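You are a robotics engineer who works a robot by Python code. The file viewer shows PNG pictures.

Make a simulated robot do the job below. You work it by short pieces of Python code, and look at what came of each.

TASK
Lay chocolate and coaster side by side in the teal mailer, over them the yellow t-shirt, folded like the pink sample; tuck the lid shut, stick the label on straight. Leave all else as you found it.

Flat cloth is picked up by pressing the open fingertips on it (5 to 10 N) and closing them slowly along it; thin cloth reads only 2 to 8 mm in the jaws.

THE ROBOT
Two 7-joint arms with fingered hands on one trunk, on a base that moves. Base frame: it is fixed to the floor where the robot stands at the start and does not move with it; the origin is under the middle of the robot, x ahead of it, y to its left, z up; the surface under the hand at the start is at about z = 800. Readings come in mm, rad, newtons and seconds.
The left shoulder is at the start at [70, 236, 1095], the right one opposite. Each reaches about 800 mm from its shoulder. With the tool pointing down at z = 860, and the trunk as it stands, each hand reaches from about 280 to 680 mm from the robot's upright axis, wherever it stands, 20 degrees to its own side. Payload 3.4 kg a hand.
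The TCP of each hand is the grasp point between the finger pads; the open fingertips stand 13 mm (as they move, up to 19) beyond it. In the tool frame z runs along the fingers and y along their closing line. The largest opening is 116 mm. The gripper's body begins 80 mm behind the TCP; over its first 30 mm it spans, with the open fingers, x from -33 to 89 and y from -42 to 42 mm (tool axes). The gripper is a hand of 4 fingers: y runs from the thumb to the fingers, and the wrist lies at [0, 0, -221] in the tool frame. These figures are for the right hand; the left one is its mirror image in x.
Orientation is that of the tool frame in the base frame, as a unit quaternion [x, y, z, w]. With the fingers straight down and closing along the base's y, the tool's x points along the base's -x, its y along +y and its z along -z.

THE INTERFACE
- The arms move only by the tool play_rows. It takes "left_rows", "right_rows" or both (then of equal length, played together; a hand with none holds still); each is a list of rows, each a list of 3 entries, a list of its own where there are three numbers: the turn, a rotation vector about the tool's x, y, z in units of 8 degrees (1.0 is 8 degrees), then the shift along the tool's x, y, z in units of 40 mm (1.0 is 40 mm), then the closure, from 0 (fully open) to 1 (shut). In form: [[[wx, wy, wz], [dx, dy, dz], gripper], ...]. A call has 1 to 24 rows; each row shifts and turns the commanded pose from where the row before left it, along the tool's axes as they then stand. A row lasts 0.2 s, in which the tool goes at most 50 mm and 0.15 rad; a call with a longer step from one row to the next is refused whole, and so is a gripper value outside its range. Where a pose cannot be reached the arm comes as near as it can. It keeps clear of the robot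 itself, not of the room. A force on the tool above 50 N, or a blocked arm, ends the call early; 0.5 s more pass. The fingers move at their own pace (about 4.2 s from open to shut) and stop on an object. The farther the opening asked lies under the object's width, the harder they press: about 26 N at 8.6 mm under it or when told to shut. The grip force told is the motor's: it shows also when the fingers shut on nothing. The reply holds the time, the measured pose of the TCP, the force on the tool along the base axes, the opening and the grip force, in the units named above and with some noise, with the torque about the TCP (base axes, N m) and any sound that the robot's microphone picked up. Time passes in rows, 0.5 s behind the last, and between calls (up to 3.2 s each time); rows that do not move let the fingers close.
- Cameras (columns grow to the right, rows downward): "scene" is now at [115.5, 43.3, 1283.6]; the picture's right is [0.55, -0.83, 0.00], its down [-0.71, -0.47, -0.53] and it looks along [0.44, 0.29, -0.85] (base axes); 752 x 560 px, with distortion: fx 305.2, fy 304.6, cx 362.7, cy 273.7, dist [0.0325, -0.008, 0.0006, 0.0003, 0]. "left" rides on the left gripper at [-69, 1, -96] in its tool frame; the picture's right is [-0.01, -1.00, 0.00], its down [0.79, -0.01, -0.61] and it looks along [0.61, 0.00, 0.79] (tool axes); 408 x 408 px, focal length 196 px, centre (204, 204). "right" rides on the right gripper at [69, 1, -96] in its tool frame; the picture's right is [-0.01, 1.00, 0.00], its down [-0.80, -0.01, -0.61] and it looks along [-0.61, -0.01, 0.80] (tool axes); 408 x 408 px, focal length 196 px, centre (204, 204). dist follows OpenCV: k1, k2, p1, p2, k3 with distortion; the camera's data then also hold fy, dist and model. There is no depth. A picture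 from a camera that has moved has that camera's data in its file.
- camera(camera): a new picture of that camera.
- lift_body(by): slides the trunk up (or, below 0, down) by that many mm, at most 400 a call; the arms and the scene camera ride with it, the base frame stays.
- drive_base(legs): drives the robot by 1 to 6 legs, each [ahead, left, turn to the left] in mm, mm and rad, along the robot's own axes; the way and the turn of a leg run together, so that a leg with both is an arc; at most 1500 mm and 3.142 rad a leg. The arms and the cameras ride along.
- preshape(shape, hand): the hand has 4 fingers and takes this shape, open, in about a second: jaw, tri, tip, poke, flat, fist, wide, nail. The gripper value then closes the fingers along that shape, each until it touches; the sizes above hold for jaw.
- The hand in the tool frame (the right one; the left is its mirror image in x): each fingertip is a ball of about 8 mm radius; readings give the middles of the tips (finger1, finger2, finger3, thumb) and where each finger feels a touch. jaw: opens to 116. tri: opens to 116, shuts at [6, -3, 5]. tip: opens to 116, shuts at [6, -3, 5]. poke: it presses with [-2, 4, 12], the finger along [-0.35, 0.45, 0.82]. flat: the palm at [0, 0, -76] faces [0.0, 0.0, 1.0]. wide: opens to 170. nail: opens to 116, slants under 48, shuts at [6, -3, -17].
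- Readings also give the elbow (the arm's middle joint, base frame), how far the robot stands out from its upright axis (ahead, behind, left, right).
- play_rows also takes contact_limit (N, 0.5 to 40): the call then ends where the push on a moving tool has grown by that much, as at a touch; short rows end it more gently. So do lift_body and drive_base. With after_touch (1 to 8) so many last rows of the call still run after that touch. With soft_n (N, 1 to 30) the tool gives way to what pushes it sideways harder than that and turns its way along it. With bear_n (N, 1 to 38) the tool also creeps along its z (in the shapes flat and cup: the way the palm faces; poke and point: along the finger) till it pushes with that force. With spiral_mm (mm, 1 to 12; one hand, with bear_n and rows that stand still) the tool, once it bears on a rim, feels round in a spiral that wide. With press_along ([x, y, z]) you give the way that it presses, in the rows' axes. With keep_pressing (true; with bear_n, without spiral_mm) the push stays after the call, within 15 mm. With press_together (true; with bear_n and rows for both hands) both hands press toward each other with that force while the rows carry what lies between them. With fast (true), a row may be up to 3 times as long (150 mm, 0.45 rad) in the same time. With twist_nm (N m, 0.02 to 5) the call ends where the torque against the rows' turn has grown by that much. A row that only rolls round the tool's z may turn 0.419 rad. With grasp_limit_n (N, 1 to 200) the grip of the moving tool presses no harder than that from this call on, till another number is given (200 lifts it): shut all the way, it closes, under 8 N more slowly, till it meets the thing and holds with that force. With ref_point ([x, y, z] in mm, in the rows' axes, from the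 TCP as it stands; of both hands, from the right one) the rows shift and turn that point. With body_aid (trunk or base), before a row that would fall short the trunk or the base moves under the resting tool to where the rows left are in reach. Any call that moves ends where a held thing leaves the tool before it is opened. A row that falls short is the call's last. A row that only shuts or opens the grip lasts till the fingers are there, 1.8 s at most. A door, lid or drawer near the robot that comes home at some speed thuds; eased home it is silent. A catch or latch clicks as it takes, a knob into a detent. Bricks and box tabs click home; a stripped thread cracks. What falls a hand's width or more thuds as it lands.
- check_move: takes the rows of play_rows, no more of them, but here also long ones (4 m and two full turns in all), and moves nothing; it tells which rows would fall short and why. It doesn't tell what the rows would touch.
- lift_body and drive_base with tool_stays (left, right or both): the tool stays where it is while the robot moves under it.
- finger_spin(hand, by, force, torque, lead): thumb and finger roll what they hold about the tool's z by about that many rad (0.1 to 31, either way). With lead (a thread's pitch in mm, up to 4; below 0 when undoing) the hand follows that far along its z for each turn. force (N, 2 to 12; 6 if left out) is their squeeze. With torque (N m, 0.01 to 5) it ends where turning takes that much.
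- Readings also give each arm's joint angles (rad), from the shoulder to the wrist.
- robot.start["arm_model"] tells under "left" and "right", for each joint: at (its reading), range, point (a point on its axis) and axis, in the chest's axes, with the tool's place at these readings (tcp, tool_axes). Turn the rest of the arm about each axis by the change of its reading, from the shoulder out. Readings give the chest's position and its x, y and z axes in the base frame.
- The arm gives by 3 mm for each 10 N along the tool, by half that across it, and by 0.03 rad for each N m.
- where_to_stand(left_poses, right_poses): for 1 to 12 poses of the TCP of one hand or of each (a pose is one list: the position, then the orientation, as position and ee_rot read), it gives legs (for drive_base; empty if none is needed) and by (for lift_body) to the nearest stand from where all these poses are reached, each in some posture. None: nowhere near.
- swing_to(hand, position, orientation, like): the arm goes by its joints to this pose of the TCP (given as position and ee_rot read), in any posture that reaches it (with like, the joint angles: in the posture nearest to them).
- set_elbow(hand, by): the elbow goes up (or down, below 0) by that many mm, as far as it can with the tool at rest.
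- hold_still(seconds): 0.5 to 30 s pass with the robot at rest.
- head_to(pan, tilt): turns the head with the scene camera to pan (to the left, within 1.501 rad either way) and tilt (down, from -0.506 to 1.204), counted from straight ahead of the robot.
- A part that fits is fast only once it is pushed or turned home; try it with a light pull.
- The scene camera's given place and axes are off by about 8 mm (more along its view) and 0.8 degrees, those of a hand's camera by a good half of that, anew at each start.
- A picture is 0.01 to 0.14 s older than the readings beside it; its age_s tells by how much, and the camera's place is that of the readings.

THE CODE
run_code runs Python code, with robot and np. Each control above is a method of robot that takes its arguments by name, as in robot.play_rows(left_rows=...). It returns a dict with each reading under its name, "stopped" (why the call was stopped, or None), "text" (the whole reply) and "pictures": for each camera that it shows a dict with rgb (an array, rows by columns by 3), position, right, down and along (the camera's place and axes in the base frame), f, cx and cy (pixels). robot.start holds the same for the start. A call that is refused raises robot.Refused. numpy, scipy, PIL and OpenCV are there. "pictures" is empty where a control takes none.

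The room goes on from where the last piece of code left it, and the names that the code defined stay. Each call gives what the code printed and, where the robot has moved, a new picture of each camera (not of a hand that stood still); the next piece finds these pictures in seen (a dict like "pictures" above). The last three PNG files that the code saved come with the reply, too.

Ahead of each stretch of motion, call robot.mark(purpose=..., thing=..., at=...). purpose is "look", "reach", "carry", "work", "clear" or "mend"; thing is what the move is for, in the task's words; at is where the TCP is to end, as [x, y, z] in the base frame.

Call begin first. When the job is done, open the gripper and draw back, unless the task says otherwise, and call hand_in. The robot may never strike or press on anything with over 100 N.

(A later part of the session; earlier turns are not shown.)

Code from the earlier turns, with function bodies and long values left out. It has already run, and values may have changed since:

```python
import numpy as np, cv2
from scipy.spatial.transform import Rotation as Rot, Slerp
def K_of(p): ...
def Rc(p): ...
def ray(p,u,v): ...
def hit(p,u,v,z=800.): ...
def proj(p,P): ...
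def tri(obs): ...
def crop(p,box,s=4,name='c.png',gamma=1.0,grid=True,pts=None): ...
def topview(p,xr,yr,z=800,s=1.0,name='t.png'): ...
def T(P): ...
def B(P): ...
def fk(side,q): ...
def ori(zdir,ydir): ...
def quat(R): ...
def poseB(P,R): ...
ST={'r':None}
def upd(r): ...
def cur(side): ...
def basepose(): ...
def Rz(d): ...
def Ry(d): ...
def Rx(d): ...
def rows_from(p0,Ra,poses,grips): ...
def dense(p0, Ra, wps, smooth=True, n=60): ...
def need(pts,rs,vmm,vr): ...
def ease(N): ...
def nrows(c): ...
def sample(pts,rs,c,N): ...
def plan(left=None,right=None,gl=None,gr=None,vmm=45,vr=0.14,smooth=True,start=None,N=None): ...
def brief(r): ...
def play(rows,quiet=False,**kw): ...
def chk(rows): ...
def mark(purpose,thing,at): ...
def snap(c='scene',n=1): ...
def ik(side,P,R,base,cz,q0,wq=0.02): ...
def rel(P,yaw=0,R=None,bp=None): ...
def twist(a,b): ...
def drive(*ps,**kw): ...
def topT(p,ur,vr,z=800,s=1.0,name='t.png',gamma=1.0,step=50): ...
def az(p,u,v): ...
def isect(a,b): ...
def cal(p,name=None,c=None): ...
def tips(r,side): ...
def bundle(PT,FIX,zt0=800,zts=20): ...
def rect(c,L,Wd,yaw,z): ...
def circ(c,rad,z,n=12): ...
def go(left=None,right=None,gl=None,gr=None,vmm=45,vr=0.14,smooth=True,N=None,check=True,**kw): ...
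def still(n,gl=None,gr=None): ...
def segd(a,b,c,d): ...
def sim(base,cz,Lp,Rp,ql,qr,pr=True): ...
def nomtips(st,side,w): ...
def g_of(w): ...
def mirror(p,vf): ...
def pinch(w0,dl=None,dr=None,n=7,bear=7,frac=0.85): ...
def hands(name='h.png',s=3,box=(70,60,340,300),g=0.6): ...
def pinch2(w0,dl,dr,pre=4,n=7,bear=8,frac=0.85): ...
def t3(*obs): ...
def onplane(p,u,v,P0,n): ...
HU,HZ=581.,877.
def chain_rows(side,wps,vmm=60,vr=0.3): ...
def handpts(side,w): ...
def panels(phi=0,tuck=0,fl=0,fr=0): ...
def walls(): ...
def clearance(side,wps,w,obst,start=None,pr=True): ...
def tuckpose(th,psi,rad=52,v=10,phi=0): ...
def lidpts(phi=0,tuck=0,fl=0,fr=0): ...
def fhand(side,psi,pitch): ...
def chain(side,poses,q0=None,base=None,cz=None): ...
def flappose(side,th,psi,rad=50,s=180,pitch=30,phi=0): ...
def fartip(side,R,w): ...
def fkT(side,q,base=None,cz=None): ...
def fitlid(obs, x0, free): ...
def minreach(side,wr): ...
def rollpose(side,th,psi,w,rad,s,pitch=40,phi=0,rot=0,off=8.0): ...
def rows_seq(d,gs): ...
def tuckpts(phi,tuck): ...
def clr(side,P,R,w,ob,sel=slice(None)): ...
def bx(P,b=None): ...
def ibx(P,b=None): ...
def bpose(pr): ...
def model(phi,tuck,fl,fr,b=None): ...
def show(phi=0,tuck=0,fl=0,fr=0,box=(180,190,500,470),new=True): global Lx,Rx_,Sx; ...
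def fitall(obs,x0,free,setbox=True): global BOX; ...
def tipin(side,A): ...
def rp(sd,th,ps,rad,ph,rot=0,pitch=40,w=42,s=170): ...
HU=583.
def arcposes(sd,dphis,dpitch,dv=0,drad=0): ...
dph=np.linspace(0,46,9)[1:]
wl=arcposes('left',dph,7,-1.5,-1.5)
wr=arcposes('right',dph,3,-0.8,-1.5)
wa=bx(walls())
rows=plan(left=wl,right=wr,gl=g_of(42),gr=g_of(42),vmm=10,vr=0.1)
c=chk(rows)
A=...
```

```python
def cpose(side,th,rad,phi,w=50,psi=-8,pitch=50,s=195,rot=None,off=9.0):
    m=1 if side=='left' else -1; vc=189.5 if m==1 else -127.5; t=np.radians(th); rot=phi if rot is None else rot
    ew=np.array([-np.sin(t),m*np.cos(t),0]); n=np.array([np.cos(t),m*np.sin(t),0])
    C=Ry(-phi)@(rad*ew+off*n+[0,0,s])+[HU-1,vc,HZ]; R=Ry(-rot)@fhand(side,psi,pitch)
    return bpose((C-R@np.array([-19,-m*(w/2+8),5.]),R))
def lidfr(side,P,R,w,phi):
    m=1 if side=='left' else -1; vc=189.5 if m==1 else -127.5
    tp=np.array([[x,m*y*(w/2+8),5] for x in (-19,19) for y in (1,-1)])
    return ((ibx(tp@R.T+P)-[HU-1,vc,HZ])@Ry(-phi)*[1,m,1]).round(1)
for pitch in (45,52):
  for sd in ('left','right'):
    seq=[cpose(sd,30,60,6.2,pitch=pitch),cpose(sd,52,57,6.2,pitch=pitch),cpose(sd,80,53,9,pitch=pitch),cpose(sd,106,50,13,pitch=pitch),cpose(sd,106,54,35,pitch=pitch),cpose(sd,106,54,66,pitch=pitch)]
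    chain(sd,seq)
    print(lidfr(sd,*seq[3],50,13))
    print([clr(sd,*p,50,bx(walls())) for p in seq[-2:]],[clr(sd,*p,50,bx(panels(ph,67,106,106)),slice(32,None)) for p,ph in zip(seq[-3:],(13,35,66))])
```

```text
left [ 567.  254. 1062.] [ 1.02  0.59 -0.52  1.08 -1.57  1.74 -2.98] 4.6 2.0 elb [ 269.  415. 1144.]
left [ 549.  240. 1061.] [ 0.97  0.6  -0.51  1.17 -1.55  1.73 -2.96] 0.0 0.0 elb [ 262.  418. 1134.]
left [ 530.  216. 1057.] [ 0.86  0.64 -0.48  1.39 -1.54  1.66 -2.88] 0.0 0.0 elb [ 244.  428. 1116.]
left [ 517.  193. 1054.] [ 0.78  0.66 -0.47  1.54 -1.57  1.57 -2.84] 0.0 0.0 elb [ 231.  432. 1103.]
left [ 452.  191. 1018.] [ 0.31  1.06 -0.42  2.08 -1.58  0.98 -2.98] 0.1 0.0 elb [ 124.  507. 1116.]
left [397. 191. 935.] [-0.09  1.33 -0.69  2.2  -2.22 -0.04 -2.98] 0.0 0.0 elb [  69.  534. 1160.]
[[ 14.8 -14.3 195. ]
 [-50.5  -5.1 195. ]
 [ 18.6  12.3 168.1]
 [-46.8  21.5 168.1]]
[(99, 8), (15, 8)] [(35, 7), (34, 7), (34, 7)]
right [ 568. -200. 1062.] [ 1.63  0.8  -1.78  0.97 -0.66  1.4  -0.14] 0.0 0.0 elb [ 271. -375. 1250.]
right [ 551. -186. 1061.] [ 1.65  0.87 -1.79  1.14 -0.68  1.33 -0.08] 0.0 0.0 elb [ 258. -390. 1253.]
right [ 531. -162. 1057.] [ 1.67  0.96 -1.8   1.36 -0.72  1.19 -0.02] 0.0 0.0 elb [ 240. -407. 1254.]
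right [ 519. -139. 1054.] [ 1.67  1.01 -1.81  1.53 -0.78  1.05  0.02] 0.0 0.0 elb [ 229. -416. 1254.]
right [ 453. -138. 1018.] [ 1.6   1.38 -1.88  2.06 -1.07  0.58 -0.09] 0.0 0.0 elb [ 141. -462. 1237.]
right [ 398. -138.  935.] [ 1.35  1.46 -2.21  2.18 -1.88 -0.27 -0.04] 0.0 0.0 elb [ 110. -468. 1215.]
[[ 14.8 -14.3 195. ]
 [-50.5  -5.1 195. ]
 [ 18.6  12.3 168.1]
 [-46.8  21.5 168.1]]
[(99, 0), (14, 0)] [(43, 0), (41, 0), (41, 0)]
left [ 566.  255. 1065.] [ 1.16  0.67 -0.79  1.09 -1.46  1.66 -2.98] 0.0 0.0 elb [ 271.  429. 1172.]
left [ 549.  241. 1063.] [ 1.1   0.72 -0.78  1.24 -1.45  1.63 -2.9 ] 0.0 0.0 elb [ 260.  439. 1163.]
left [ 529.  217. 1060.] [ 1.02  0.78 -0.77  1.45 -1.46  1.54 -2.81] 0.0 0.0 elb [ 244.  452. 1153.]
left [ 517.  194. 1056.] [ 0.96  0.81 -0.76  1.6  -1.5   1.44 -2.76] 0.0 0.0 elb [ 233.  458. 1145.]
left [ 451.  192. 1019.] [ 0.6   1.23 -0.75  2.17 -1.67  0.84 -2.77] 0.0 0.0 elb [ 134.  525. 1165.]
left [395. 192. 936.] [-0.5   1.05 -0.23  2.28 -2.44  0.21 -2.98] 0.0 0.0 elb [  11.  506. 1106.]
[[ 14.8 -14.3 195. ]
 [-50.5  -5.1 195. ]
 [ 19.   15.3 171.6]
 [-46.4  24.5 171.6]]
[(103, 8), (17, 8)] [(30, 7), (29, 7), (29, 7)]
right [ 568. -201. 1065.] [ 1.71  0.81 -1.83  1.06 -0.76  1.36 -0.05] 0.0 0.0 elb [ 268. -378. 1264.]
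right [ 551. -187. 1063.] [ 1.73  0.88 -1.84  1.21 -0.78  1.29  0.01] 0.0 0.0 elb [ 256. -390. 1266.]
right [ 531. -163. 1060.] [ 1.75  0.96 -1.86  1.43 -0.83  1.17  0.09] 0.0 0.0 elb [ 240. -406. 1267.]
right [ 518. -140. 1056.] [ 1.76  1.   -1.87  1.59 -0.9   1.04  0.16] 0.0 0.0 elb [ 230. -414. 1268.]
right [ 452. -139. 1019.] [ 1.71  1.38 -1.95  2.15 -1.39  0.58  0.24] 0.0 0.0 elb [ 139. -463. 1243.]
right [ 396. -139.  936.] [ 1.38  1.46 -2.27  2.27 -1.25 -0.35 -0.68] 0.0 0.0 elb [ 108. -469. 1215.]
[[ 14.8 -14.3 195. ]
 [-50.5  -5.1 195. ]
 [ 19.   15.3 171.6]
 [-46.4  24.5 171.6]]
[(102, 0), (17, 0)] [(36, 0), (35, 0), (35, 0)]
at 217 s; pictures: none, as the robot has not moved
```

```python
def cpose2(side,phi,rot,s,w=50,psi=-8,pitch=52,vin=14.5,gap=9.3):
    m=1 if side=='left' else -1; vc=189.5 if m==1 else -127.5
    C=Ry(-phi)@np.array([gap,-m*vin,s])+[HU-1,vc,HZ]; R=Ry(-rot)@fhand(side,psi,pitch)
    return bpose((C-R@np.array([-19,m*(w/2+8),5.]),R))
SEQ={}
for sd in ('left','right'):
    m=1 if sd=='left' else -1; p0,Ra=cur(sd)
    a=cpose(sd,36,62,6.2,pitch=54,rot=14,s=190)
    mid=(p0*0.5+a[0]*0.5+[0,m*38,0],Slerp([0,1],Rot.from_matrix([Ra,a[1]]))(0.5).as_matrix())
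    app=[mid,(a[0]+[-12,m*14,0],a[1]),a]
    eng=[cpose(sd,th,rad,ph,pitch=54,rot=14,s=190) for th,rad,ph in ((52,57,6.2),(66,55,7),(80,53,9),(93,51.5,11),(106,50.5,13))]
    arc=[cpose2(sd,ph,rot,s,pitch=54) for ph,rot,s in ((22,17,187),(33,21,184),(44,25,181),(55,28,178),(66,30,175))]
    SEQ[sd]=(app,eng,arc)
    chain(sd,app+eng[::2]+arc)
    clearance(sd,app,48,bx(np.vstack([panels(6.2,67,51.3,55.4),walls()])))
    for p,ph in zip(arc[::2],(22,44,66)): print(lidfr(sd,*p,50,ph)[:2].ravel(),clr(sd,*p,50,bx(walls())),clr(sd,*p,50,bx(panels(ph,67,106,106)),slice(32,None)))
rows=plan(left=sum(SEQ['left'],[]),right=sum(SEQ['right'],[]),gl=g_of(50),gr=g_of(50),vmm=35); c=chk(rows)
```

```text
left [470. 270. 986.] [ 1.24  1.18 -1.42  1.65 -1.09  1.14 -2.98] 0.0 0.0 elb [ 181.  515. 1207.]
left [ 548.  269. 1064.] [ 1.19  0.92 -1.01  1.38 -1.31  1.42 -2.98] 0.0 0.0 elb [ 232.  477. 1190.]
left [ 560.  255. 1064.] [ 1.21  0.86 -1.02  1.33 -1.33  1.42 -2.97] 0.0 0.0 elb [ 245.  465. 1190.]
left [ 550.  241. 1063.] [ 1.19  0.88 -1.02  1.41 -1.34  1.39 -2.92] 0.0 0.0 elb [ 240.  469. 1188.]
left [ 530.  217. 1058.] [ 1.16  0.91 -1.03  1.55 -1.36  1.33 -2.83] 0.0 0.0 elb [ 233.  475. 1184.]
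left [ 517.  194. 1052.] [ 1.14  0.91 -1.05  1.63 -1.39  1.29 -2.75] 0.0 0.0 elb [ 232.  475. 1180.]
left [ 486.  194. 1038.] [ 1.06  1.03 -1.05  1.83 -1.42  1.18 -2.72] 0.0 0.0 elb [ 203.  496. 1179.]
left [ 456.  193. 1019.] [ 0.98  1.16 -1.06  2.01 -1.48  1.03 -2.7 ] 0.0 0.0 elb [ 172.  515. 1182.]
left [431. 193. 994.] [ 0.89  1.26 -1.1   2.14 -1.57  0.86 -2.69] 0.0 0.0 elb [ 146.  527. 1187.]
left [410. 193. 966.] [ 0.8   1.33 -1.15  2.22 -1.7   0.72 -2.67] 0.0 0.0 elb [ 129.  532. 1190.]
left [395. 193. 935.] [ 0.72  1.35 -1.21  2.23 -1.83  0.6  -2.65] 0.0 0.0 elb [ 120.  534. 1186.]
left [18. 34. 38. 27. 21. 16. 11. 12. 20. 28. 22. 18. 19. 20. 19. 19. 18. 18. 17.]
[  9.3 -14.5 187.  -55.8  -5.3 192.7] (128, 8) (26, 7)
[  9.3 -14.5 181.  -52.5  -5.3 202.3] (82, 8) (33, 7)
[  9.3 -14.5 175.  -43.6  -5.3 213.4] (24, 8) (40, 0)
right [ 472. -215.  985.] [ 1.61  1.2  -1.89  1.59 -0.85  1.08 -0.03] 0.0 0.0 elb [ 186. -443. 1239.]
right [ 550. -214. 1064.] [ 1.74  1.01 -1.82  1.35 -0.87  1.2  -0.03] 0.0 0.0 elb [ 229. -415. 1265.]
right [ 562. -200. 1064.] [ 1.73  0.95 -1.82  1.3  -0.87  1.19 -0.02] 0.0 0.0 elb [ 242. -404. 1265.]
right [ 552. -187. 1063.] [ 1.74  0.97 -1.83  1.38 -0.89  1.15  0.03] 0.0 0.0 elb [ 237. -408. 1266.]
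right [ 532. -163. 1058.] [ 1.76  1.01 -1.85  1.53 -0.93  1.08  0.12] 0.0 0.0 elb [ 229. -415. 1267.]
right [ 519. -140. 1052.] [ 1.76  1.01 -1.86  1.62 -0.96  1.02  0.2 ] 0.0 0.0 elb [ 229. -415. 1267.]
right [ 487. -140. 1038.] [ 1.77  1.13 -1.89  1.82 -1.06  0.92  0.25] 0.0 0.0 elb [ 201. -434. 1262.]
right [ 457. -140. 1019.] [ 1.75  1.25 -1.94  2.   -1.19  0.8   0.29] 0.0 0.0 elb [ 173. -450. 1253.]
right [ 432. -140.  994.] [ 1.71  1.35 -1.99  2.13 -1.35  0.68  0.32] 0.0 0.0 elb [ 149. -460. 1244.]
right [ 412. -140.  966.] [ 1.65  1.4  -2.05  2.2  -1.5   0.56  0.34] 0.0 0.0 elb [ 133. -464. 1236.]
right [ 397. -140.  935.] [ 1.58  1.41 -2.11  2.22 -1.64  0.45  0.38] 0.0 0.0 elb [ 129. -465. 1229.]
right [13. 29. 36. 26. 22. 17. 13. 16. 23. 31. 25. 22. 23. 25. 24. 23. 23. 22. 21.]
[  9.3 -14.5 187.  -55.8  -5.3 192.7] (128, 0) (33, 0)
[  9.3 -14.5 181.  -52.5  -5.3 202.3] (82, 0) (37, 0)
[  9.3 -14.5 175.  -43.6  -5.3 213.4] (23, 0) (40, 1)
17 rows: every row is in reach
left fingertips at the last pose, as now bent (base frame): [[331.0, 302.0, 955.0], [335.0, 336.0, 938.0], [285.0, 327.0, 909.0], [281.0, 293.0, 927.0]]
right fingertips at the last pose, as now bent (base frame): [[412.0, -18.0, 910.0], [388.0, 6.0, 926.0], [432.0, 31.0, 955.0], [456.0, 7.0, 938.0]]
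at 217 s; pictures: scene
```

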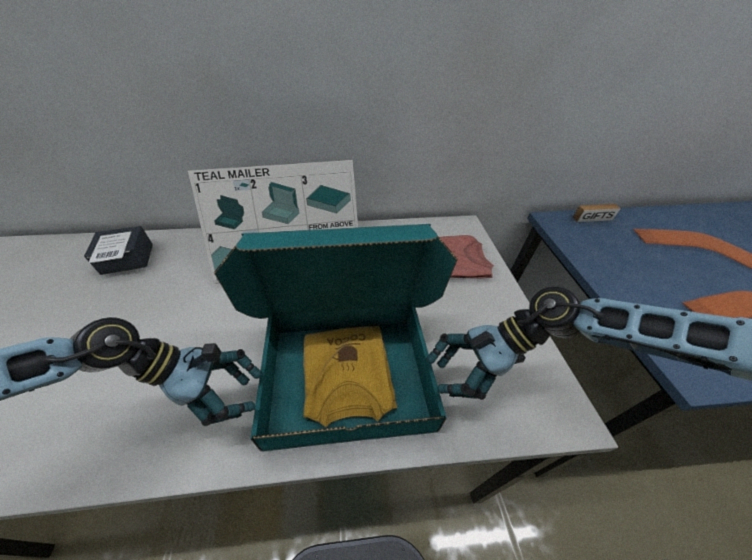

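```python
L,R_=SEQ['left'],SEQ['right']
ap=lambda S_:[S_[0][0],(S_[0][1][0]*0.5+S_[0][2][0]*0.5,S_[0][2][1]),S_[1][0]]
clearance('left',ap(L),48,bx(np.vstack([panels(6.2,67,51.3,55.4),walls()])));clearance('right',ap(R_),48,bx(np.vstack([panels(6.2,67,51.3,55.4),walls()])))
mark('mend','lid with its dust flaps',L[1][-1][0])
go(left=ap(L),right=ap(R_),gl=g_of(50),gr=g_of(50),vmm=35,grasp_limit_n=200)
go(left=L[1][1:],right=R_[1][1:],vmm=10,contact_limit=12)
show(13,67,106,106)
for sd in ('left','right'): print(np.array(ST['r'][sd+'_fingertips']))
```

```text
left [18. 34. 38. 27. 21. 16. 10. 11. 19. 27. 16. 13. 14. 15. 13. 10.  7.  4.  0.]
right [13. 29. 36. 26. 22. 17. 12. 15. 23. 28. 19. 17. 19. 20. 17. 14. 11.  8.  4.]
10 rows: every row is in reach
left fingertips at the last pose, as now bent (base frame): [[464.0, 401.0, 1078.0], [462.0, 433.0, 1057.0], [407.0, 422.0, 1043.0], [408.0, 390.0, 1064.0]]
right fingertips at the last pose, as now bent (base frame): [[567.0, -12.0, 1043.0], [548.0, 14.0, 1063.0], [597.0, 41.0, 1077.0], [617.0, 15.0, 1056.0]]
t 219.4 stopped None base [-9.38 38.08  0.01] chest z 1243.9
  left [ 549.68  241.42 1064.9 ] z [ 0.12 -0.58 -0.81] y [ 0.96 -0.14  0.24] F [-0.86  0.85  0.4 ] w 49.1 gf 0.0 q [1.525, 0.969, -1.503, 1.459, -1.094, 1.208, -2.962] elb [ 238.  485. 1238.]
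  right [ 552.17 -187.76 1063.8 ] z [ 0.12  0.58 -0.81] y [-0.96 -0.14 -0.24] F [-0.46 -0.68 -0.5 ] w 49.3 gf 0.2 q [1.763, 0.993, -1.843, 1.422, -0.895, 1.145, 0.044] elb [ 234. -410. 1269.]
   > left joints allow a turn about the tool's z of: [0.0, -6.283]
   > right joints allow a turn about the tool's z of: [3.142, -3.142]
7 rows: every row is in reach
left fingertips at the last pose, as now bent (base frame): [[453.0, 346.0, 1066.0], [452.0, 378.0, 1045.0], [389.0, 365.0, 1029.0], [391.0, 333.0, 1050.0]]
right fingertips at the last pose, as now bent (base frame): [[516.0, 20.0, 1031.0], [497.0, 46.0, 1051.0], [553.0, 76.0, 1066.0], [573.0, 51.0, 1046.0]]
t 222.4 stopped None base [-9.38 38.08  0.01] chest z 1243.9
  left [ 517.45  194.5  1051.8 ] z [ 0.12 -0.58 -0.8 ] y [ 0.96 -0.14  0.24] F [0.1  3.79 0.2 ] w 49.3 gf 0.1 q [1.501, 0.993, -1.518, 1.669, -1.166, 1.094, -2.8] elb [ 232.  489. 1233.]
  right [ 518.71 -140.41 1052.4 ] z [ 0.11  0.58 -0.8 ] y [-0.96 -0.15 -0.24] F [ 0.13 -3.45 -0.2 ] w 49.4 gf 0.0 q [1.766, 1.033, -1.859, 1.655, -0.974, 1.018, 0.204] elb [ 226. -418. 1268.]
   > left_touch: [-, -, -, [-24.1, -35.9, 13.0]]
   > right_touch: [-, [-22.9, 33.9, 11.5], -, -]
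   > left joints allow a turn about the tool's z of: [0.175, -6.109]
   > right joints allow a turn about the tool's z of: [3.142, -3.316]
[[-19.8  33.8   5.2]
 [ 18.6  32.7   4.3]
 [ 19.  -33.1   5.4]
 [-19.2 -32.8   5. ]]
[[ 19.2  32.8   3.4]
 [-18.   33.4   4.9]
 [-18.8 -32.9   5.6]
 [ 19.6 -33.6   4.9]]
at 222 s; pictures: scene, right, left, a.png, h.png
```

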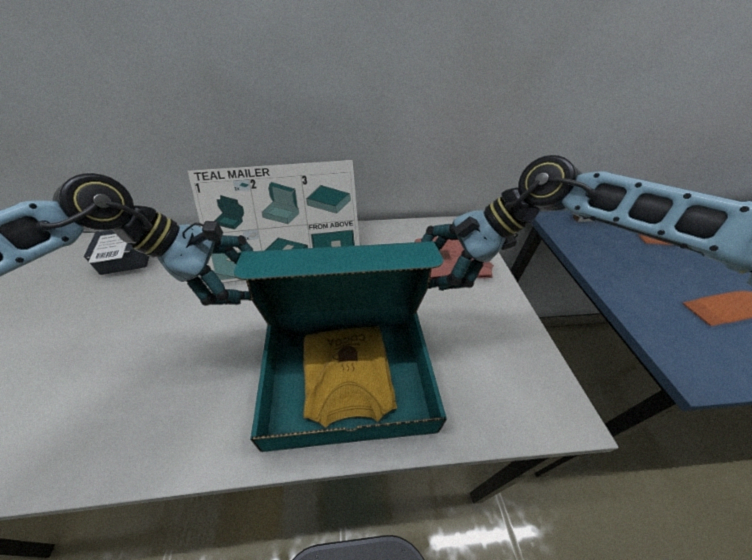

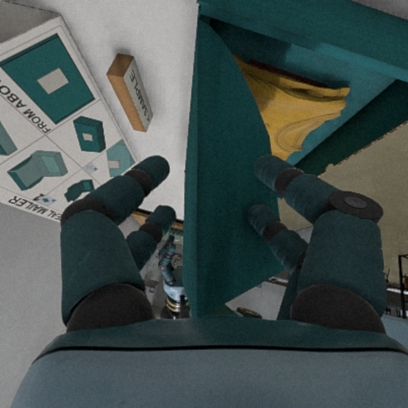

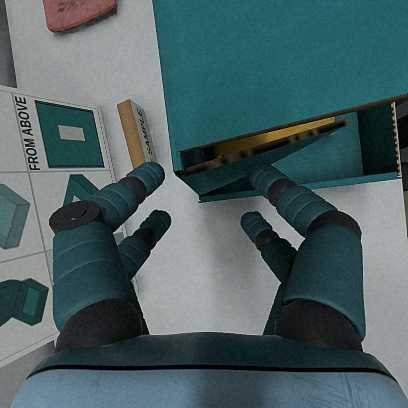

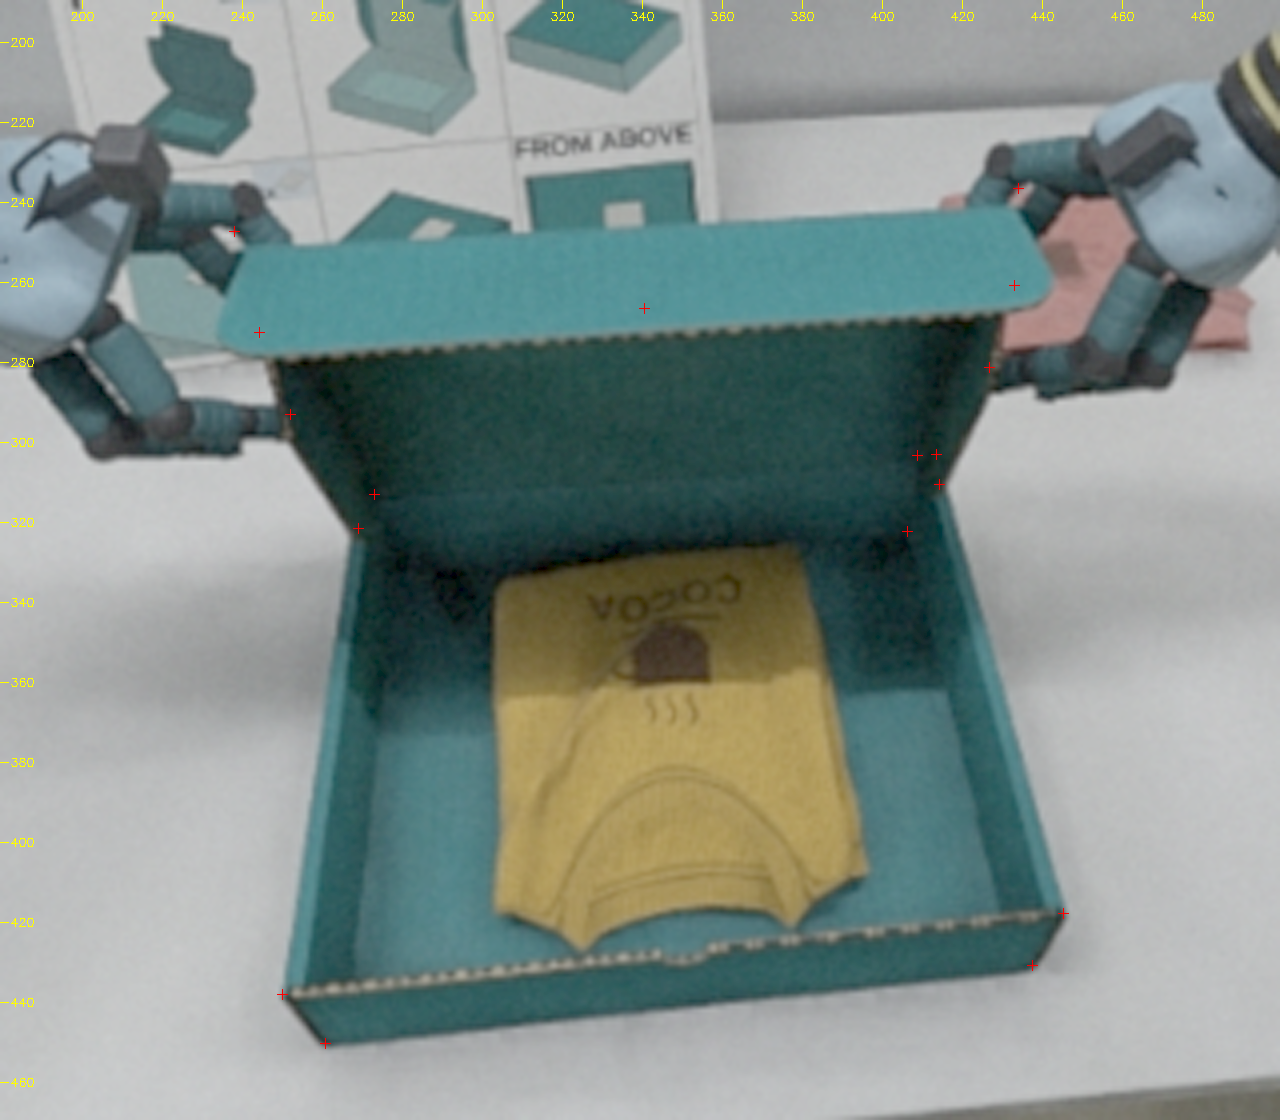

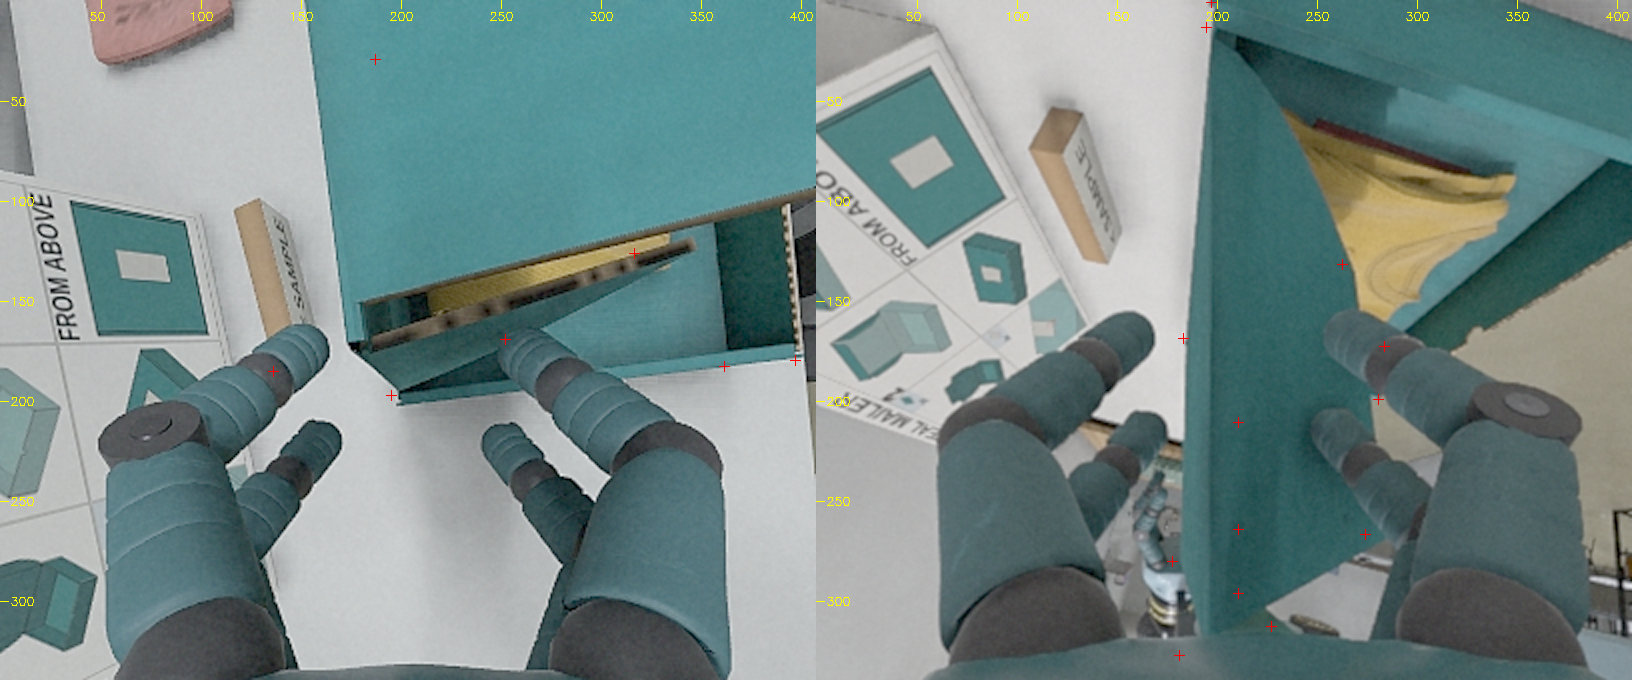

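```python
al=[cpose2('left',ph,rot,s,pitch=54) for ph,rot,s in ((23,17,187),(36,22,183))]; ar=[cpose2('right',ph,rot,s,pitch=54) for ph,rot,s in ((23,17,187),(36,22,183))]
mark('work','lid with its dust flaps',al[-1][0])
go(left=al,right=ar,vmm=12,contact_limit=6)
show(36,67,106,106)
for sd in ('left','right'): print(np.array(ST['r'][sd+'_fingertips']))
```

```text
9 rows: every row is in reach
left fingertips at the last pose, as now bent (base frame): [[387.0, 321.0, 1030.0], [388.0, 354.0, 1011.0], [328.0, 341.0, 987.0], [327.0, 309.0, 1006.0]]
right fingertips at the last pose, as now bent (base frame): [[454.0, -1.0, 988.0], [433.0, 24.0, 1006.0], [487.0, 53.0, 1030.0], [508.0, 29.0, 1011.0]]
t 226.4 stopped None base [-9.38 38.08  0.01] chest z 1243.9
  left [ 448.35  192.87 1012.9 ] z [ 0.23 -0.58 -0.78] y [ 0.92 -0.13  0.37] F [-1.17  2.34  1.7 ] w 50.0 gf 0.0 q [1.396, 1.25, -1.567, 2.079, -1.395, 0.831, -2.702] elb [ 170.  525. 1224.]
  right [ 449.89 -138.63 1012.9 ] z [ 0.23  0.58 -0.78] y [-0.92 -0.14 -0.37] F [ 1.04 -1.23  2.  ] w 50.0 gf 0.0 q [1.73, 1.299, -1.932, 2.063, -1.25, 0.775, 0.309] elb [ 164. -453. 1250.]
   > left_touch: [[-19.2, 27.4, 7.2], -, -, [-24.0, -34.5, 11.8]]
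   > right_touch: [-, [-24.3, 34.2, 10.6], [-18.7, -26.9, 6.2], -]
   > left joints allow a turn about the tool's z of: [0.175, -5.76]
   > right joints allow a turn about the tool's z of: [2.793, -3.316]
[[-19.8  33.8   5.2]
 [ 18.6  32.7   4.3]
 [ 19.  -33.1   5.4]
 [-19.2 -33.3   4.2]]
[[ 19.2  32.8   3.4]
 [-19.5  34.4   5.1]
 [-18.8 -32.9   5.6]
 [ 19.6 -33.6   4.9]]
at 226 s; pictures: scene, right, left, a.png, h.png
```

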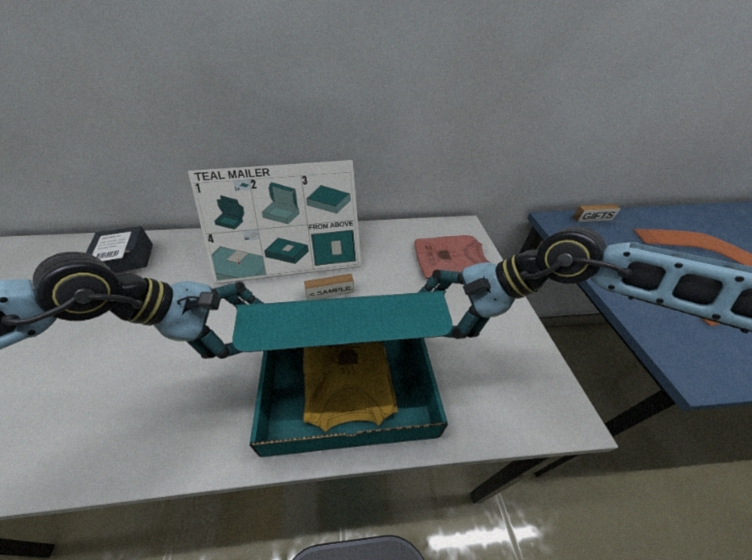

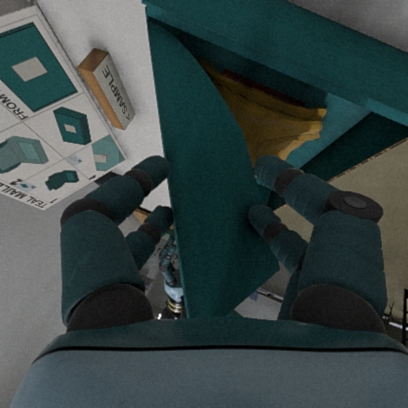

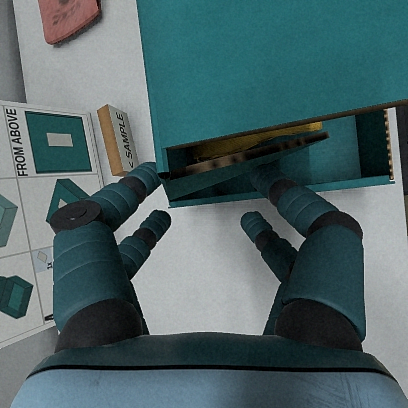

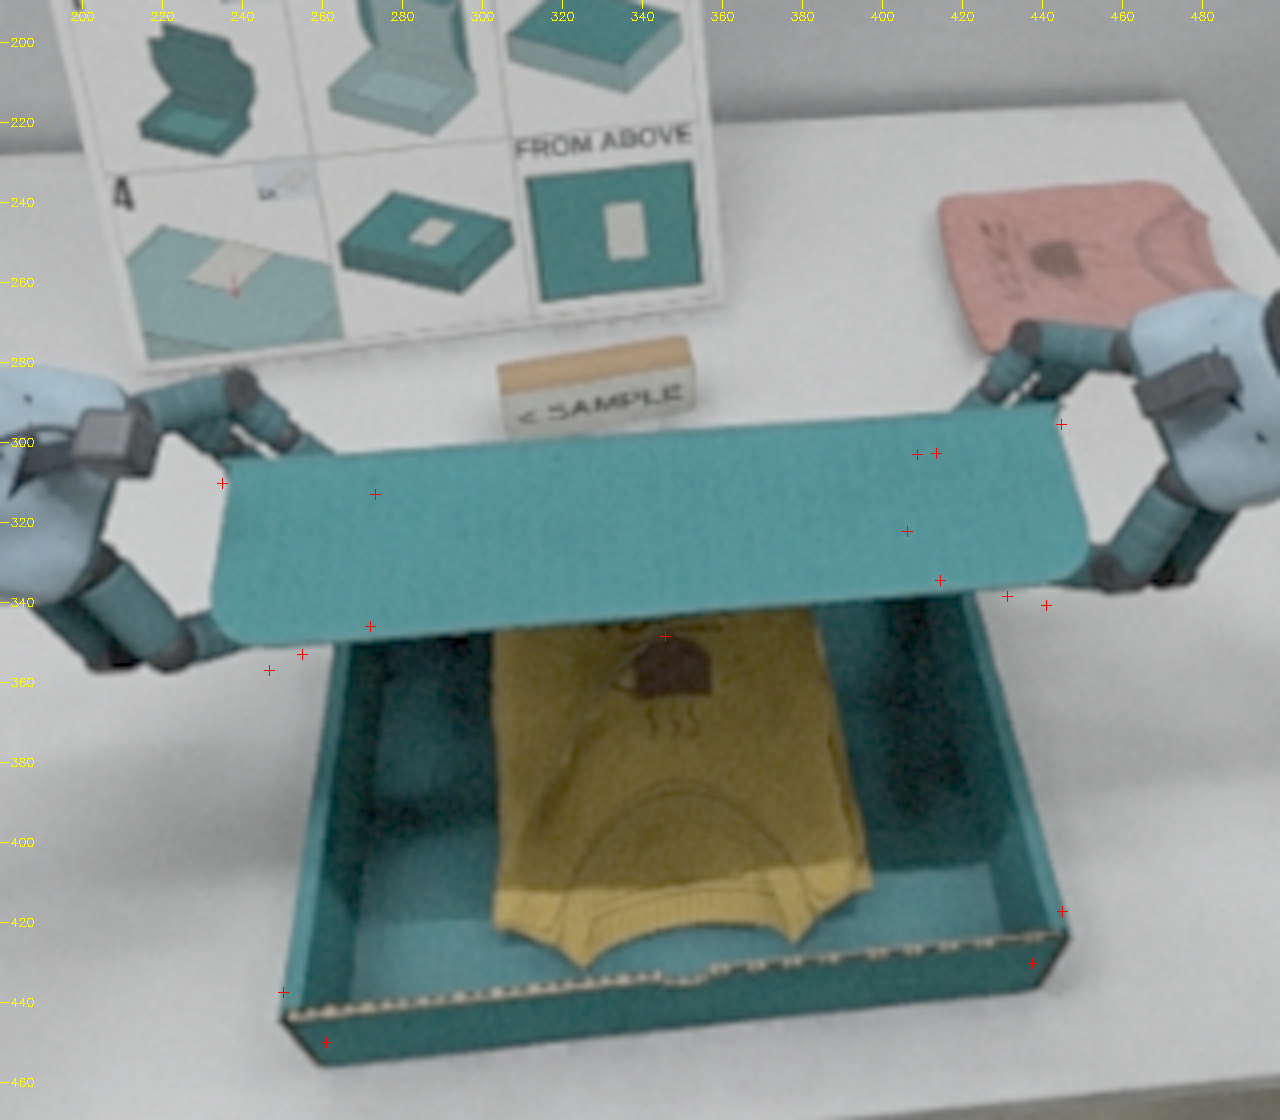

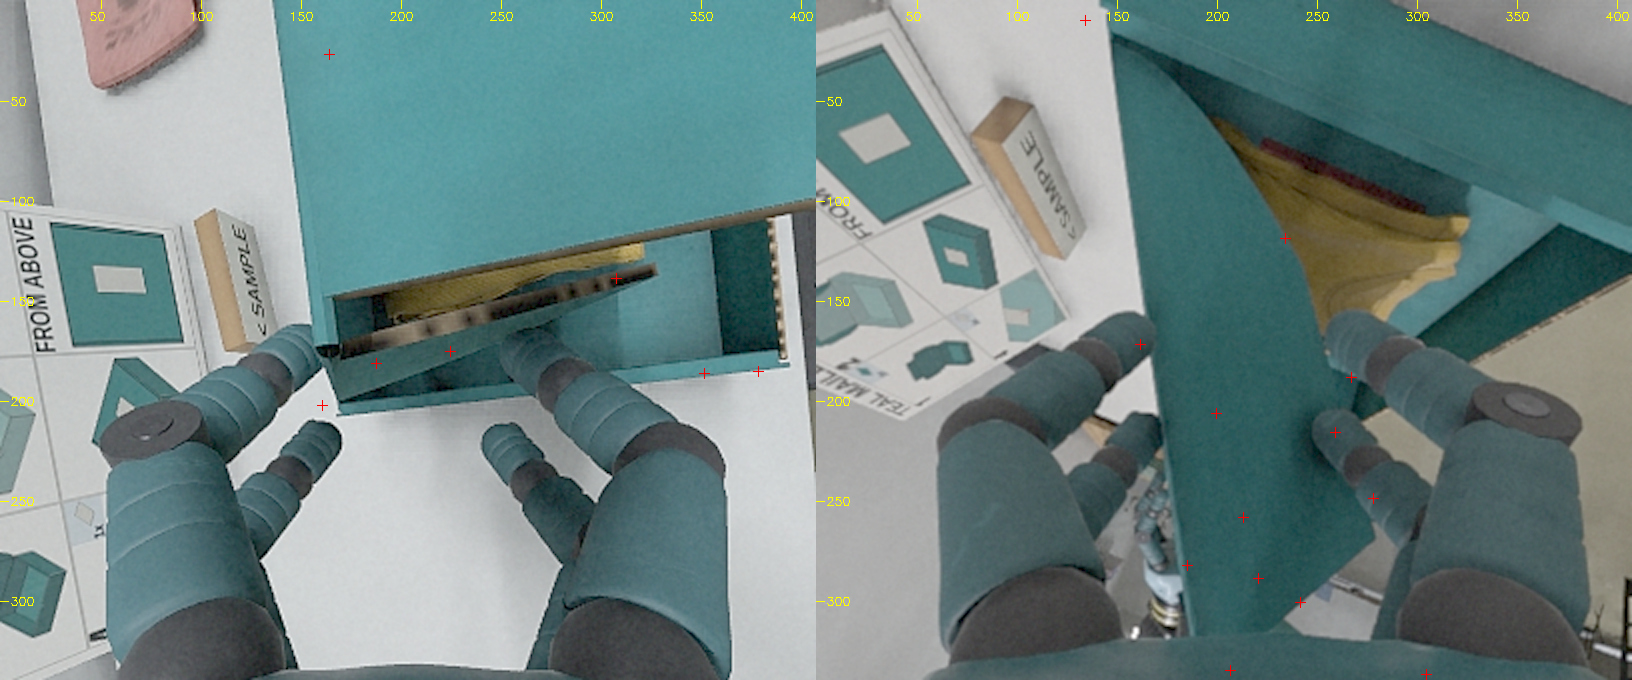

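```python
A=fitall([(Sx,11,250,444),(Sx,12,260,456),(Sx,13,447,423.3),(Sx,14,439,436.5),(Sx,0,235,305),(Sx,1,445,290.3),(Sx,5,344,343.3),(Lx,8,327,135),(Rx_,10,279,267),(Rx_,9,243,137),(Rx_,3,148,17)],dict(phi=32,tuck=67,fl=106,fr=106),['phi','tuck','fl','fr'])
show(**A,new=False)
for sd in ('left','right'): print(lidfr(sd,*cur(sd),50,A['phi']))
crop(Rx_,(130,0,250,90),8,'b.png',0.45)
```

```text
box [-19.4  -4.3   0.3] {'phi': 32.4, 'tuck': 66.7, 'fl': 103.7, 'fr': 107.5} [-0.9  1.7  0.2  1.5  0.2  1.3  0.2  0.7 -1.7  1.1  0.8  0.9  1.5 -0.1 -2.4  0.8 -1.1 -0.8 -1.4 -2.7 -0.4 -0.6]
[[  8.1 -15.  177.3]
 [-56.2  -6.  189. ]
 [  8.2  15.3 154.4]
 [-56.1  24.3 166.1]]
[[  8.1 -15.8 177. ]
 [-56.2  -6.7 188.9]
 [  8.2  14.7 154.4]
 [-56.1  23.8 166.3]]
at 226 s; pictures: a.png, h.png, b.png
```

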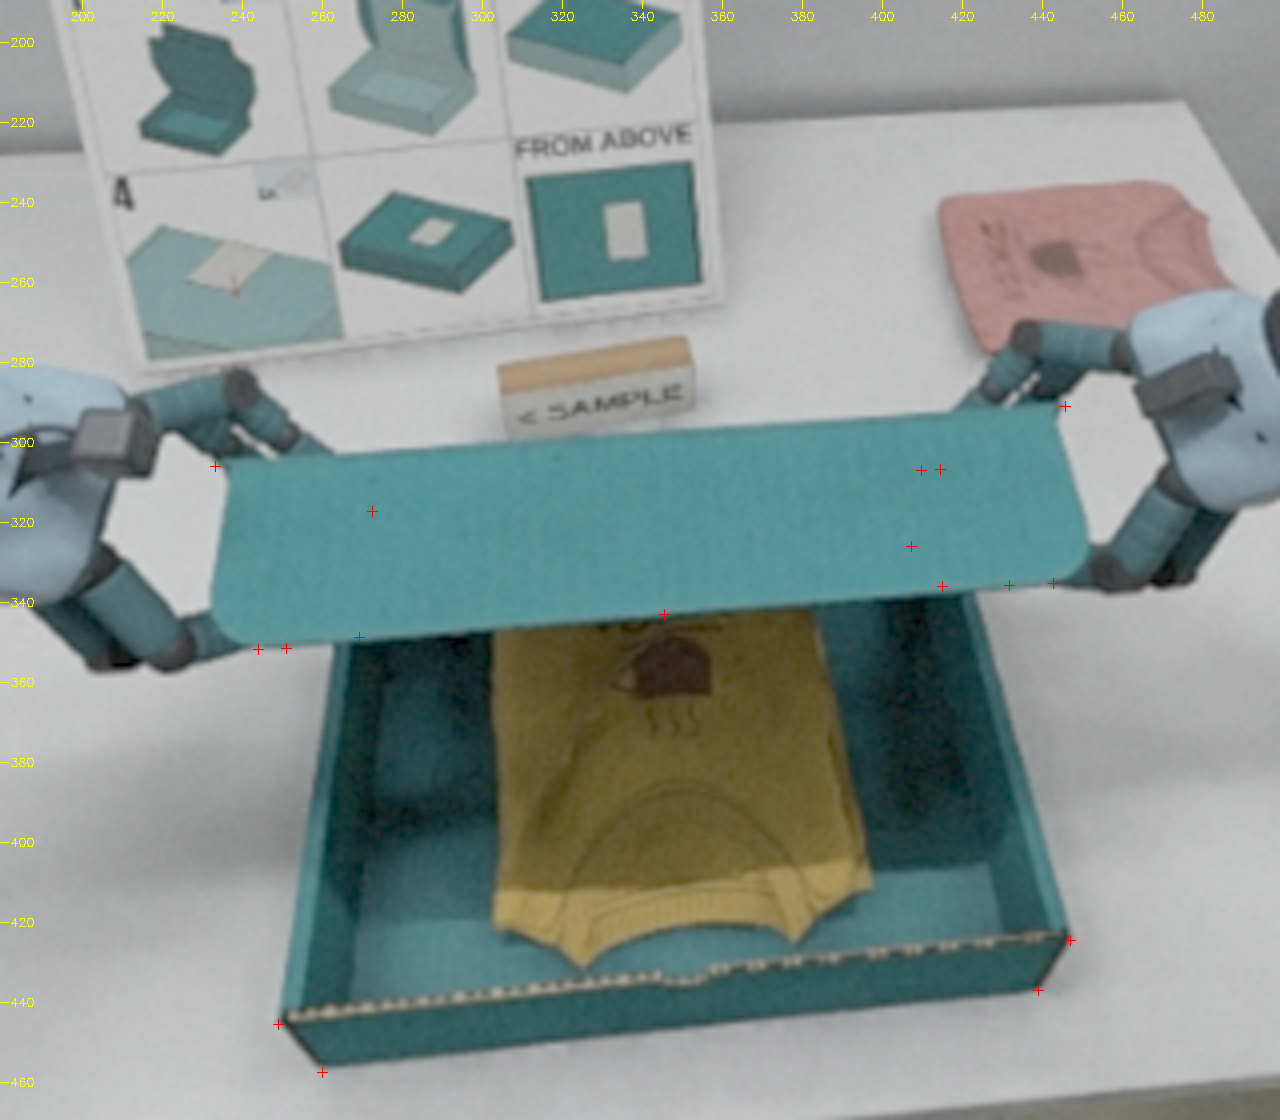

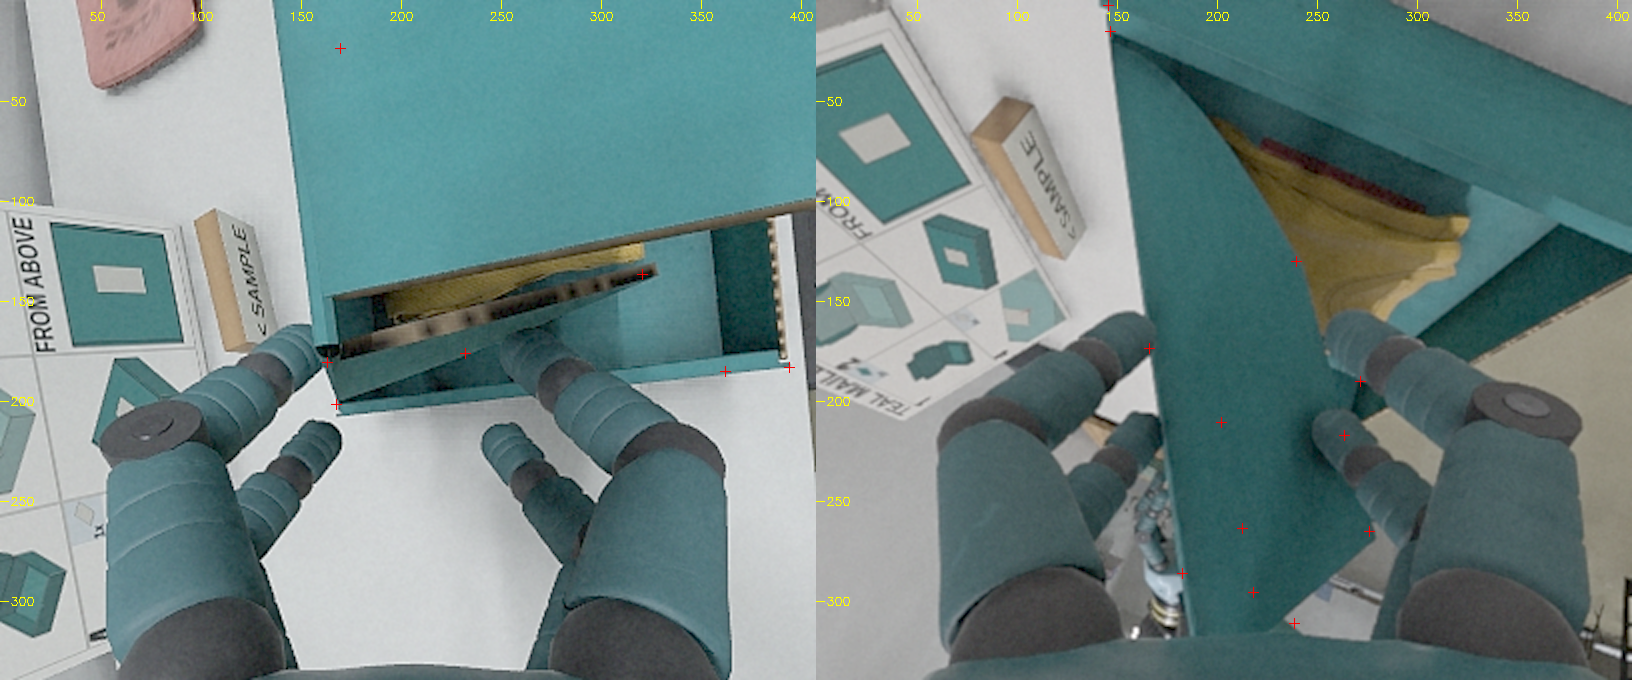

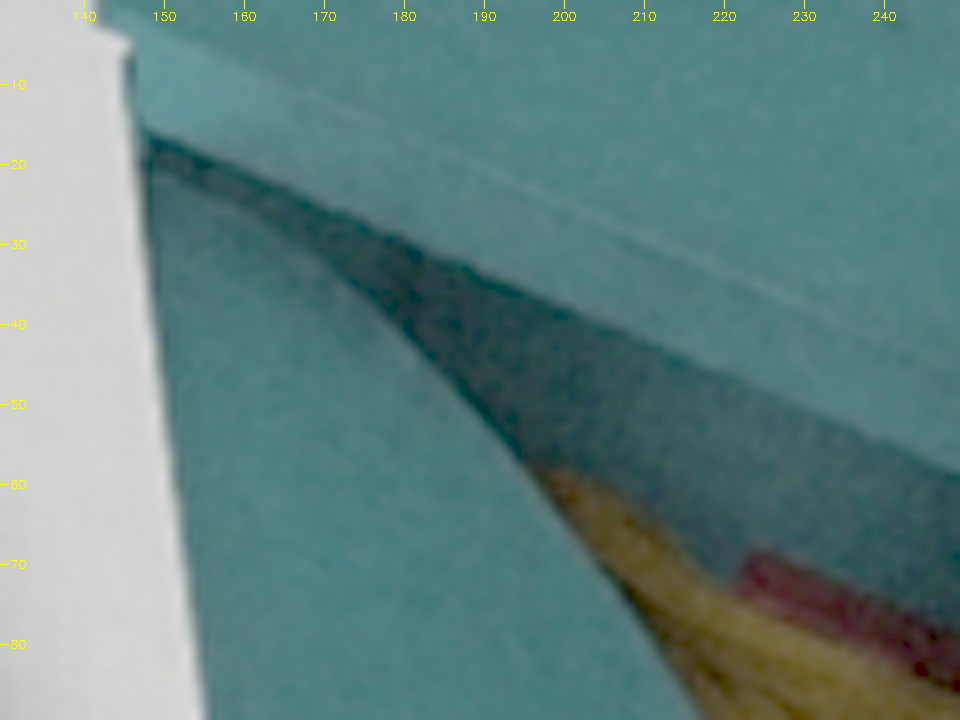

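```python
tb=((43,25,175),(54,28,172),(65,31,169))
al=[cpose2('left',ph,rot,s,pitch=54,gap=8.3,vin=15) for ph,rot,s in tb]; ar=[cpose2('right',ph,rot,s,pitch=54,gap=8.3,vin=15.5) for ph,rot,s in tb]
mark('work','lid with its dust flaps',al[-1][0])
go(left=al,right=ar,vmm=12,contact_limit=8)
show(65,67,105,107)
```

```text
11 rows: every row is in reach
left fingertips at the last pose, as now bent (base frame): [[330.0, 300.0, 955.0], [333.0, 334.0, 938.0], [278.0, 323.0, 905.0], [273.0, 289.0, 921.0]]
right fingertips at the last pose, as now bent (base frame): [[404.0, -20.0, 906.0], [379.0, 4.0, 921.0], [429.0, 32.0, 955.0], [453.0, 8.0, 938.0]]
t 231.4 stopped None base [-9.38 38.08  0.01] chest z 1243.9
  left [389.91 192.47 934.2 ] z [ 0.35 -0.58 -0.74] y [ 0.85 -0.13  0.51] F [-1.4   3.48  1.7 ] w 49.4 gf 0.0 q [1.173, 1.386, -1.707, 2.281, -1.904, 0.485, -2.545] elb [ 129.  538. 1210.]
  right [ 391.   -139.39  934.  ] z [ 0.34  0.59 -0.73] y [-0.85 -0.14 -0.51] F [ 0.08 -1.84  2.1 ] w 49.9 gf 0.0 q [1.527, 1.452, -2.073, 2.258, -1.702, 0.431, 0.391] elb [ 120. -466. 1228.]
   > left_touch: [[-17.2, 27.6, 7.7], -, -, [-24.2, -33.5, 11.1]]
   > right_touch: [-, [-24.3, 31.9, 8.7], [-16.8, -28.7, 7.6], -]
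   > left joints allow a turn about the tool's z of: [0.524, -5.585]
   > right joints allow a turn about the tool's z of: [2.618, -3.491]
at 231 s; pictures: scene, right, left, a.png, h.png
```

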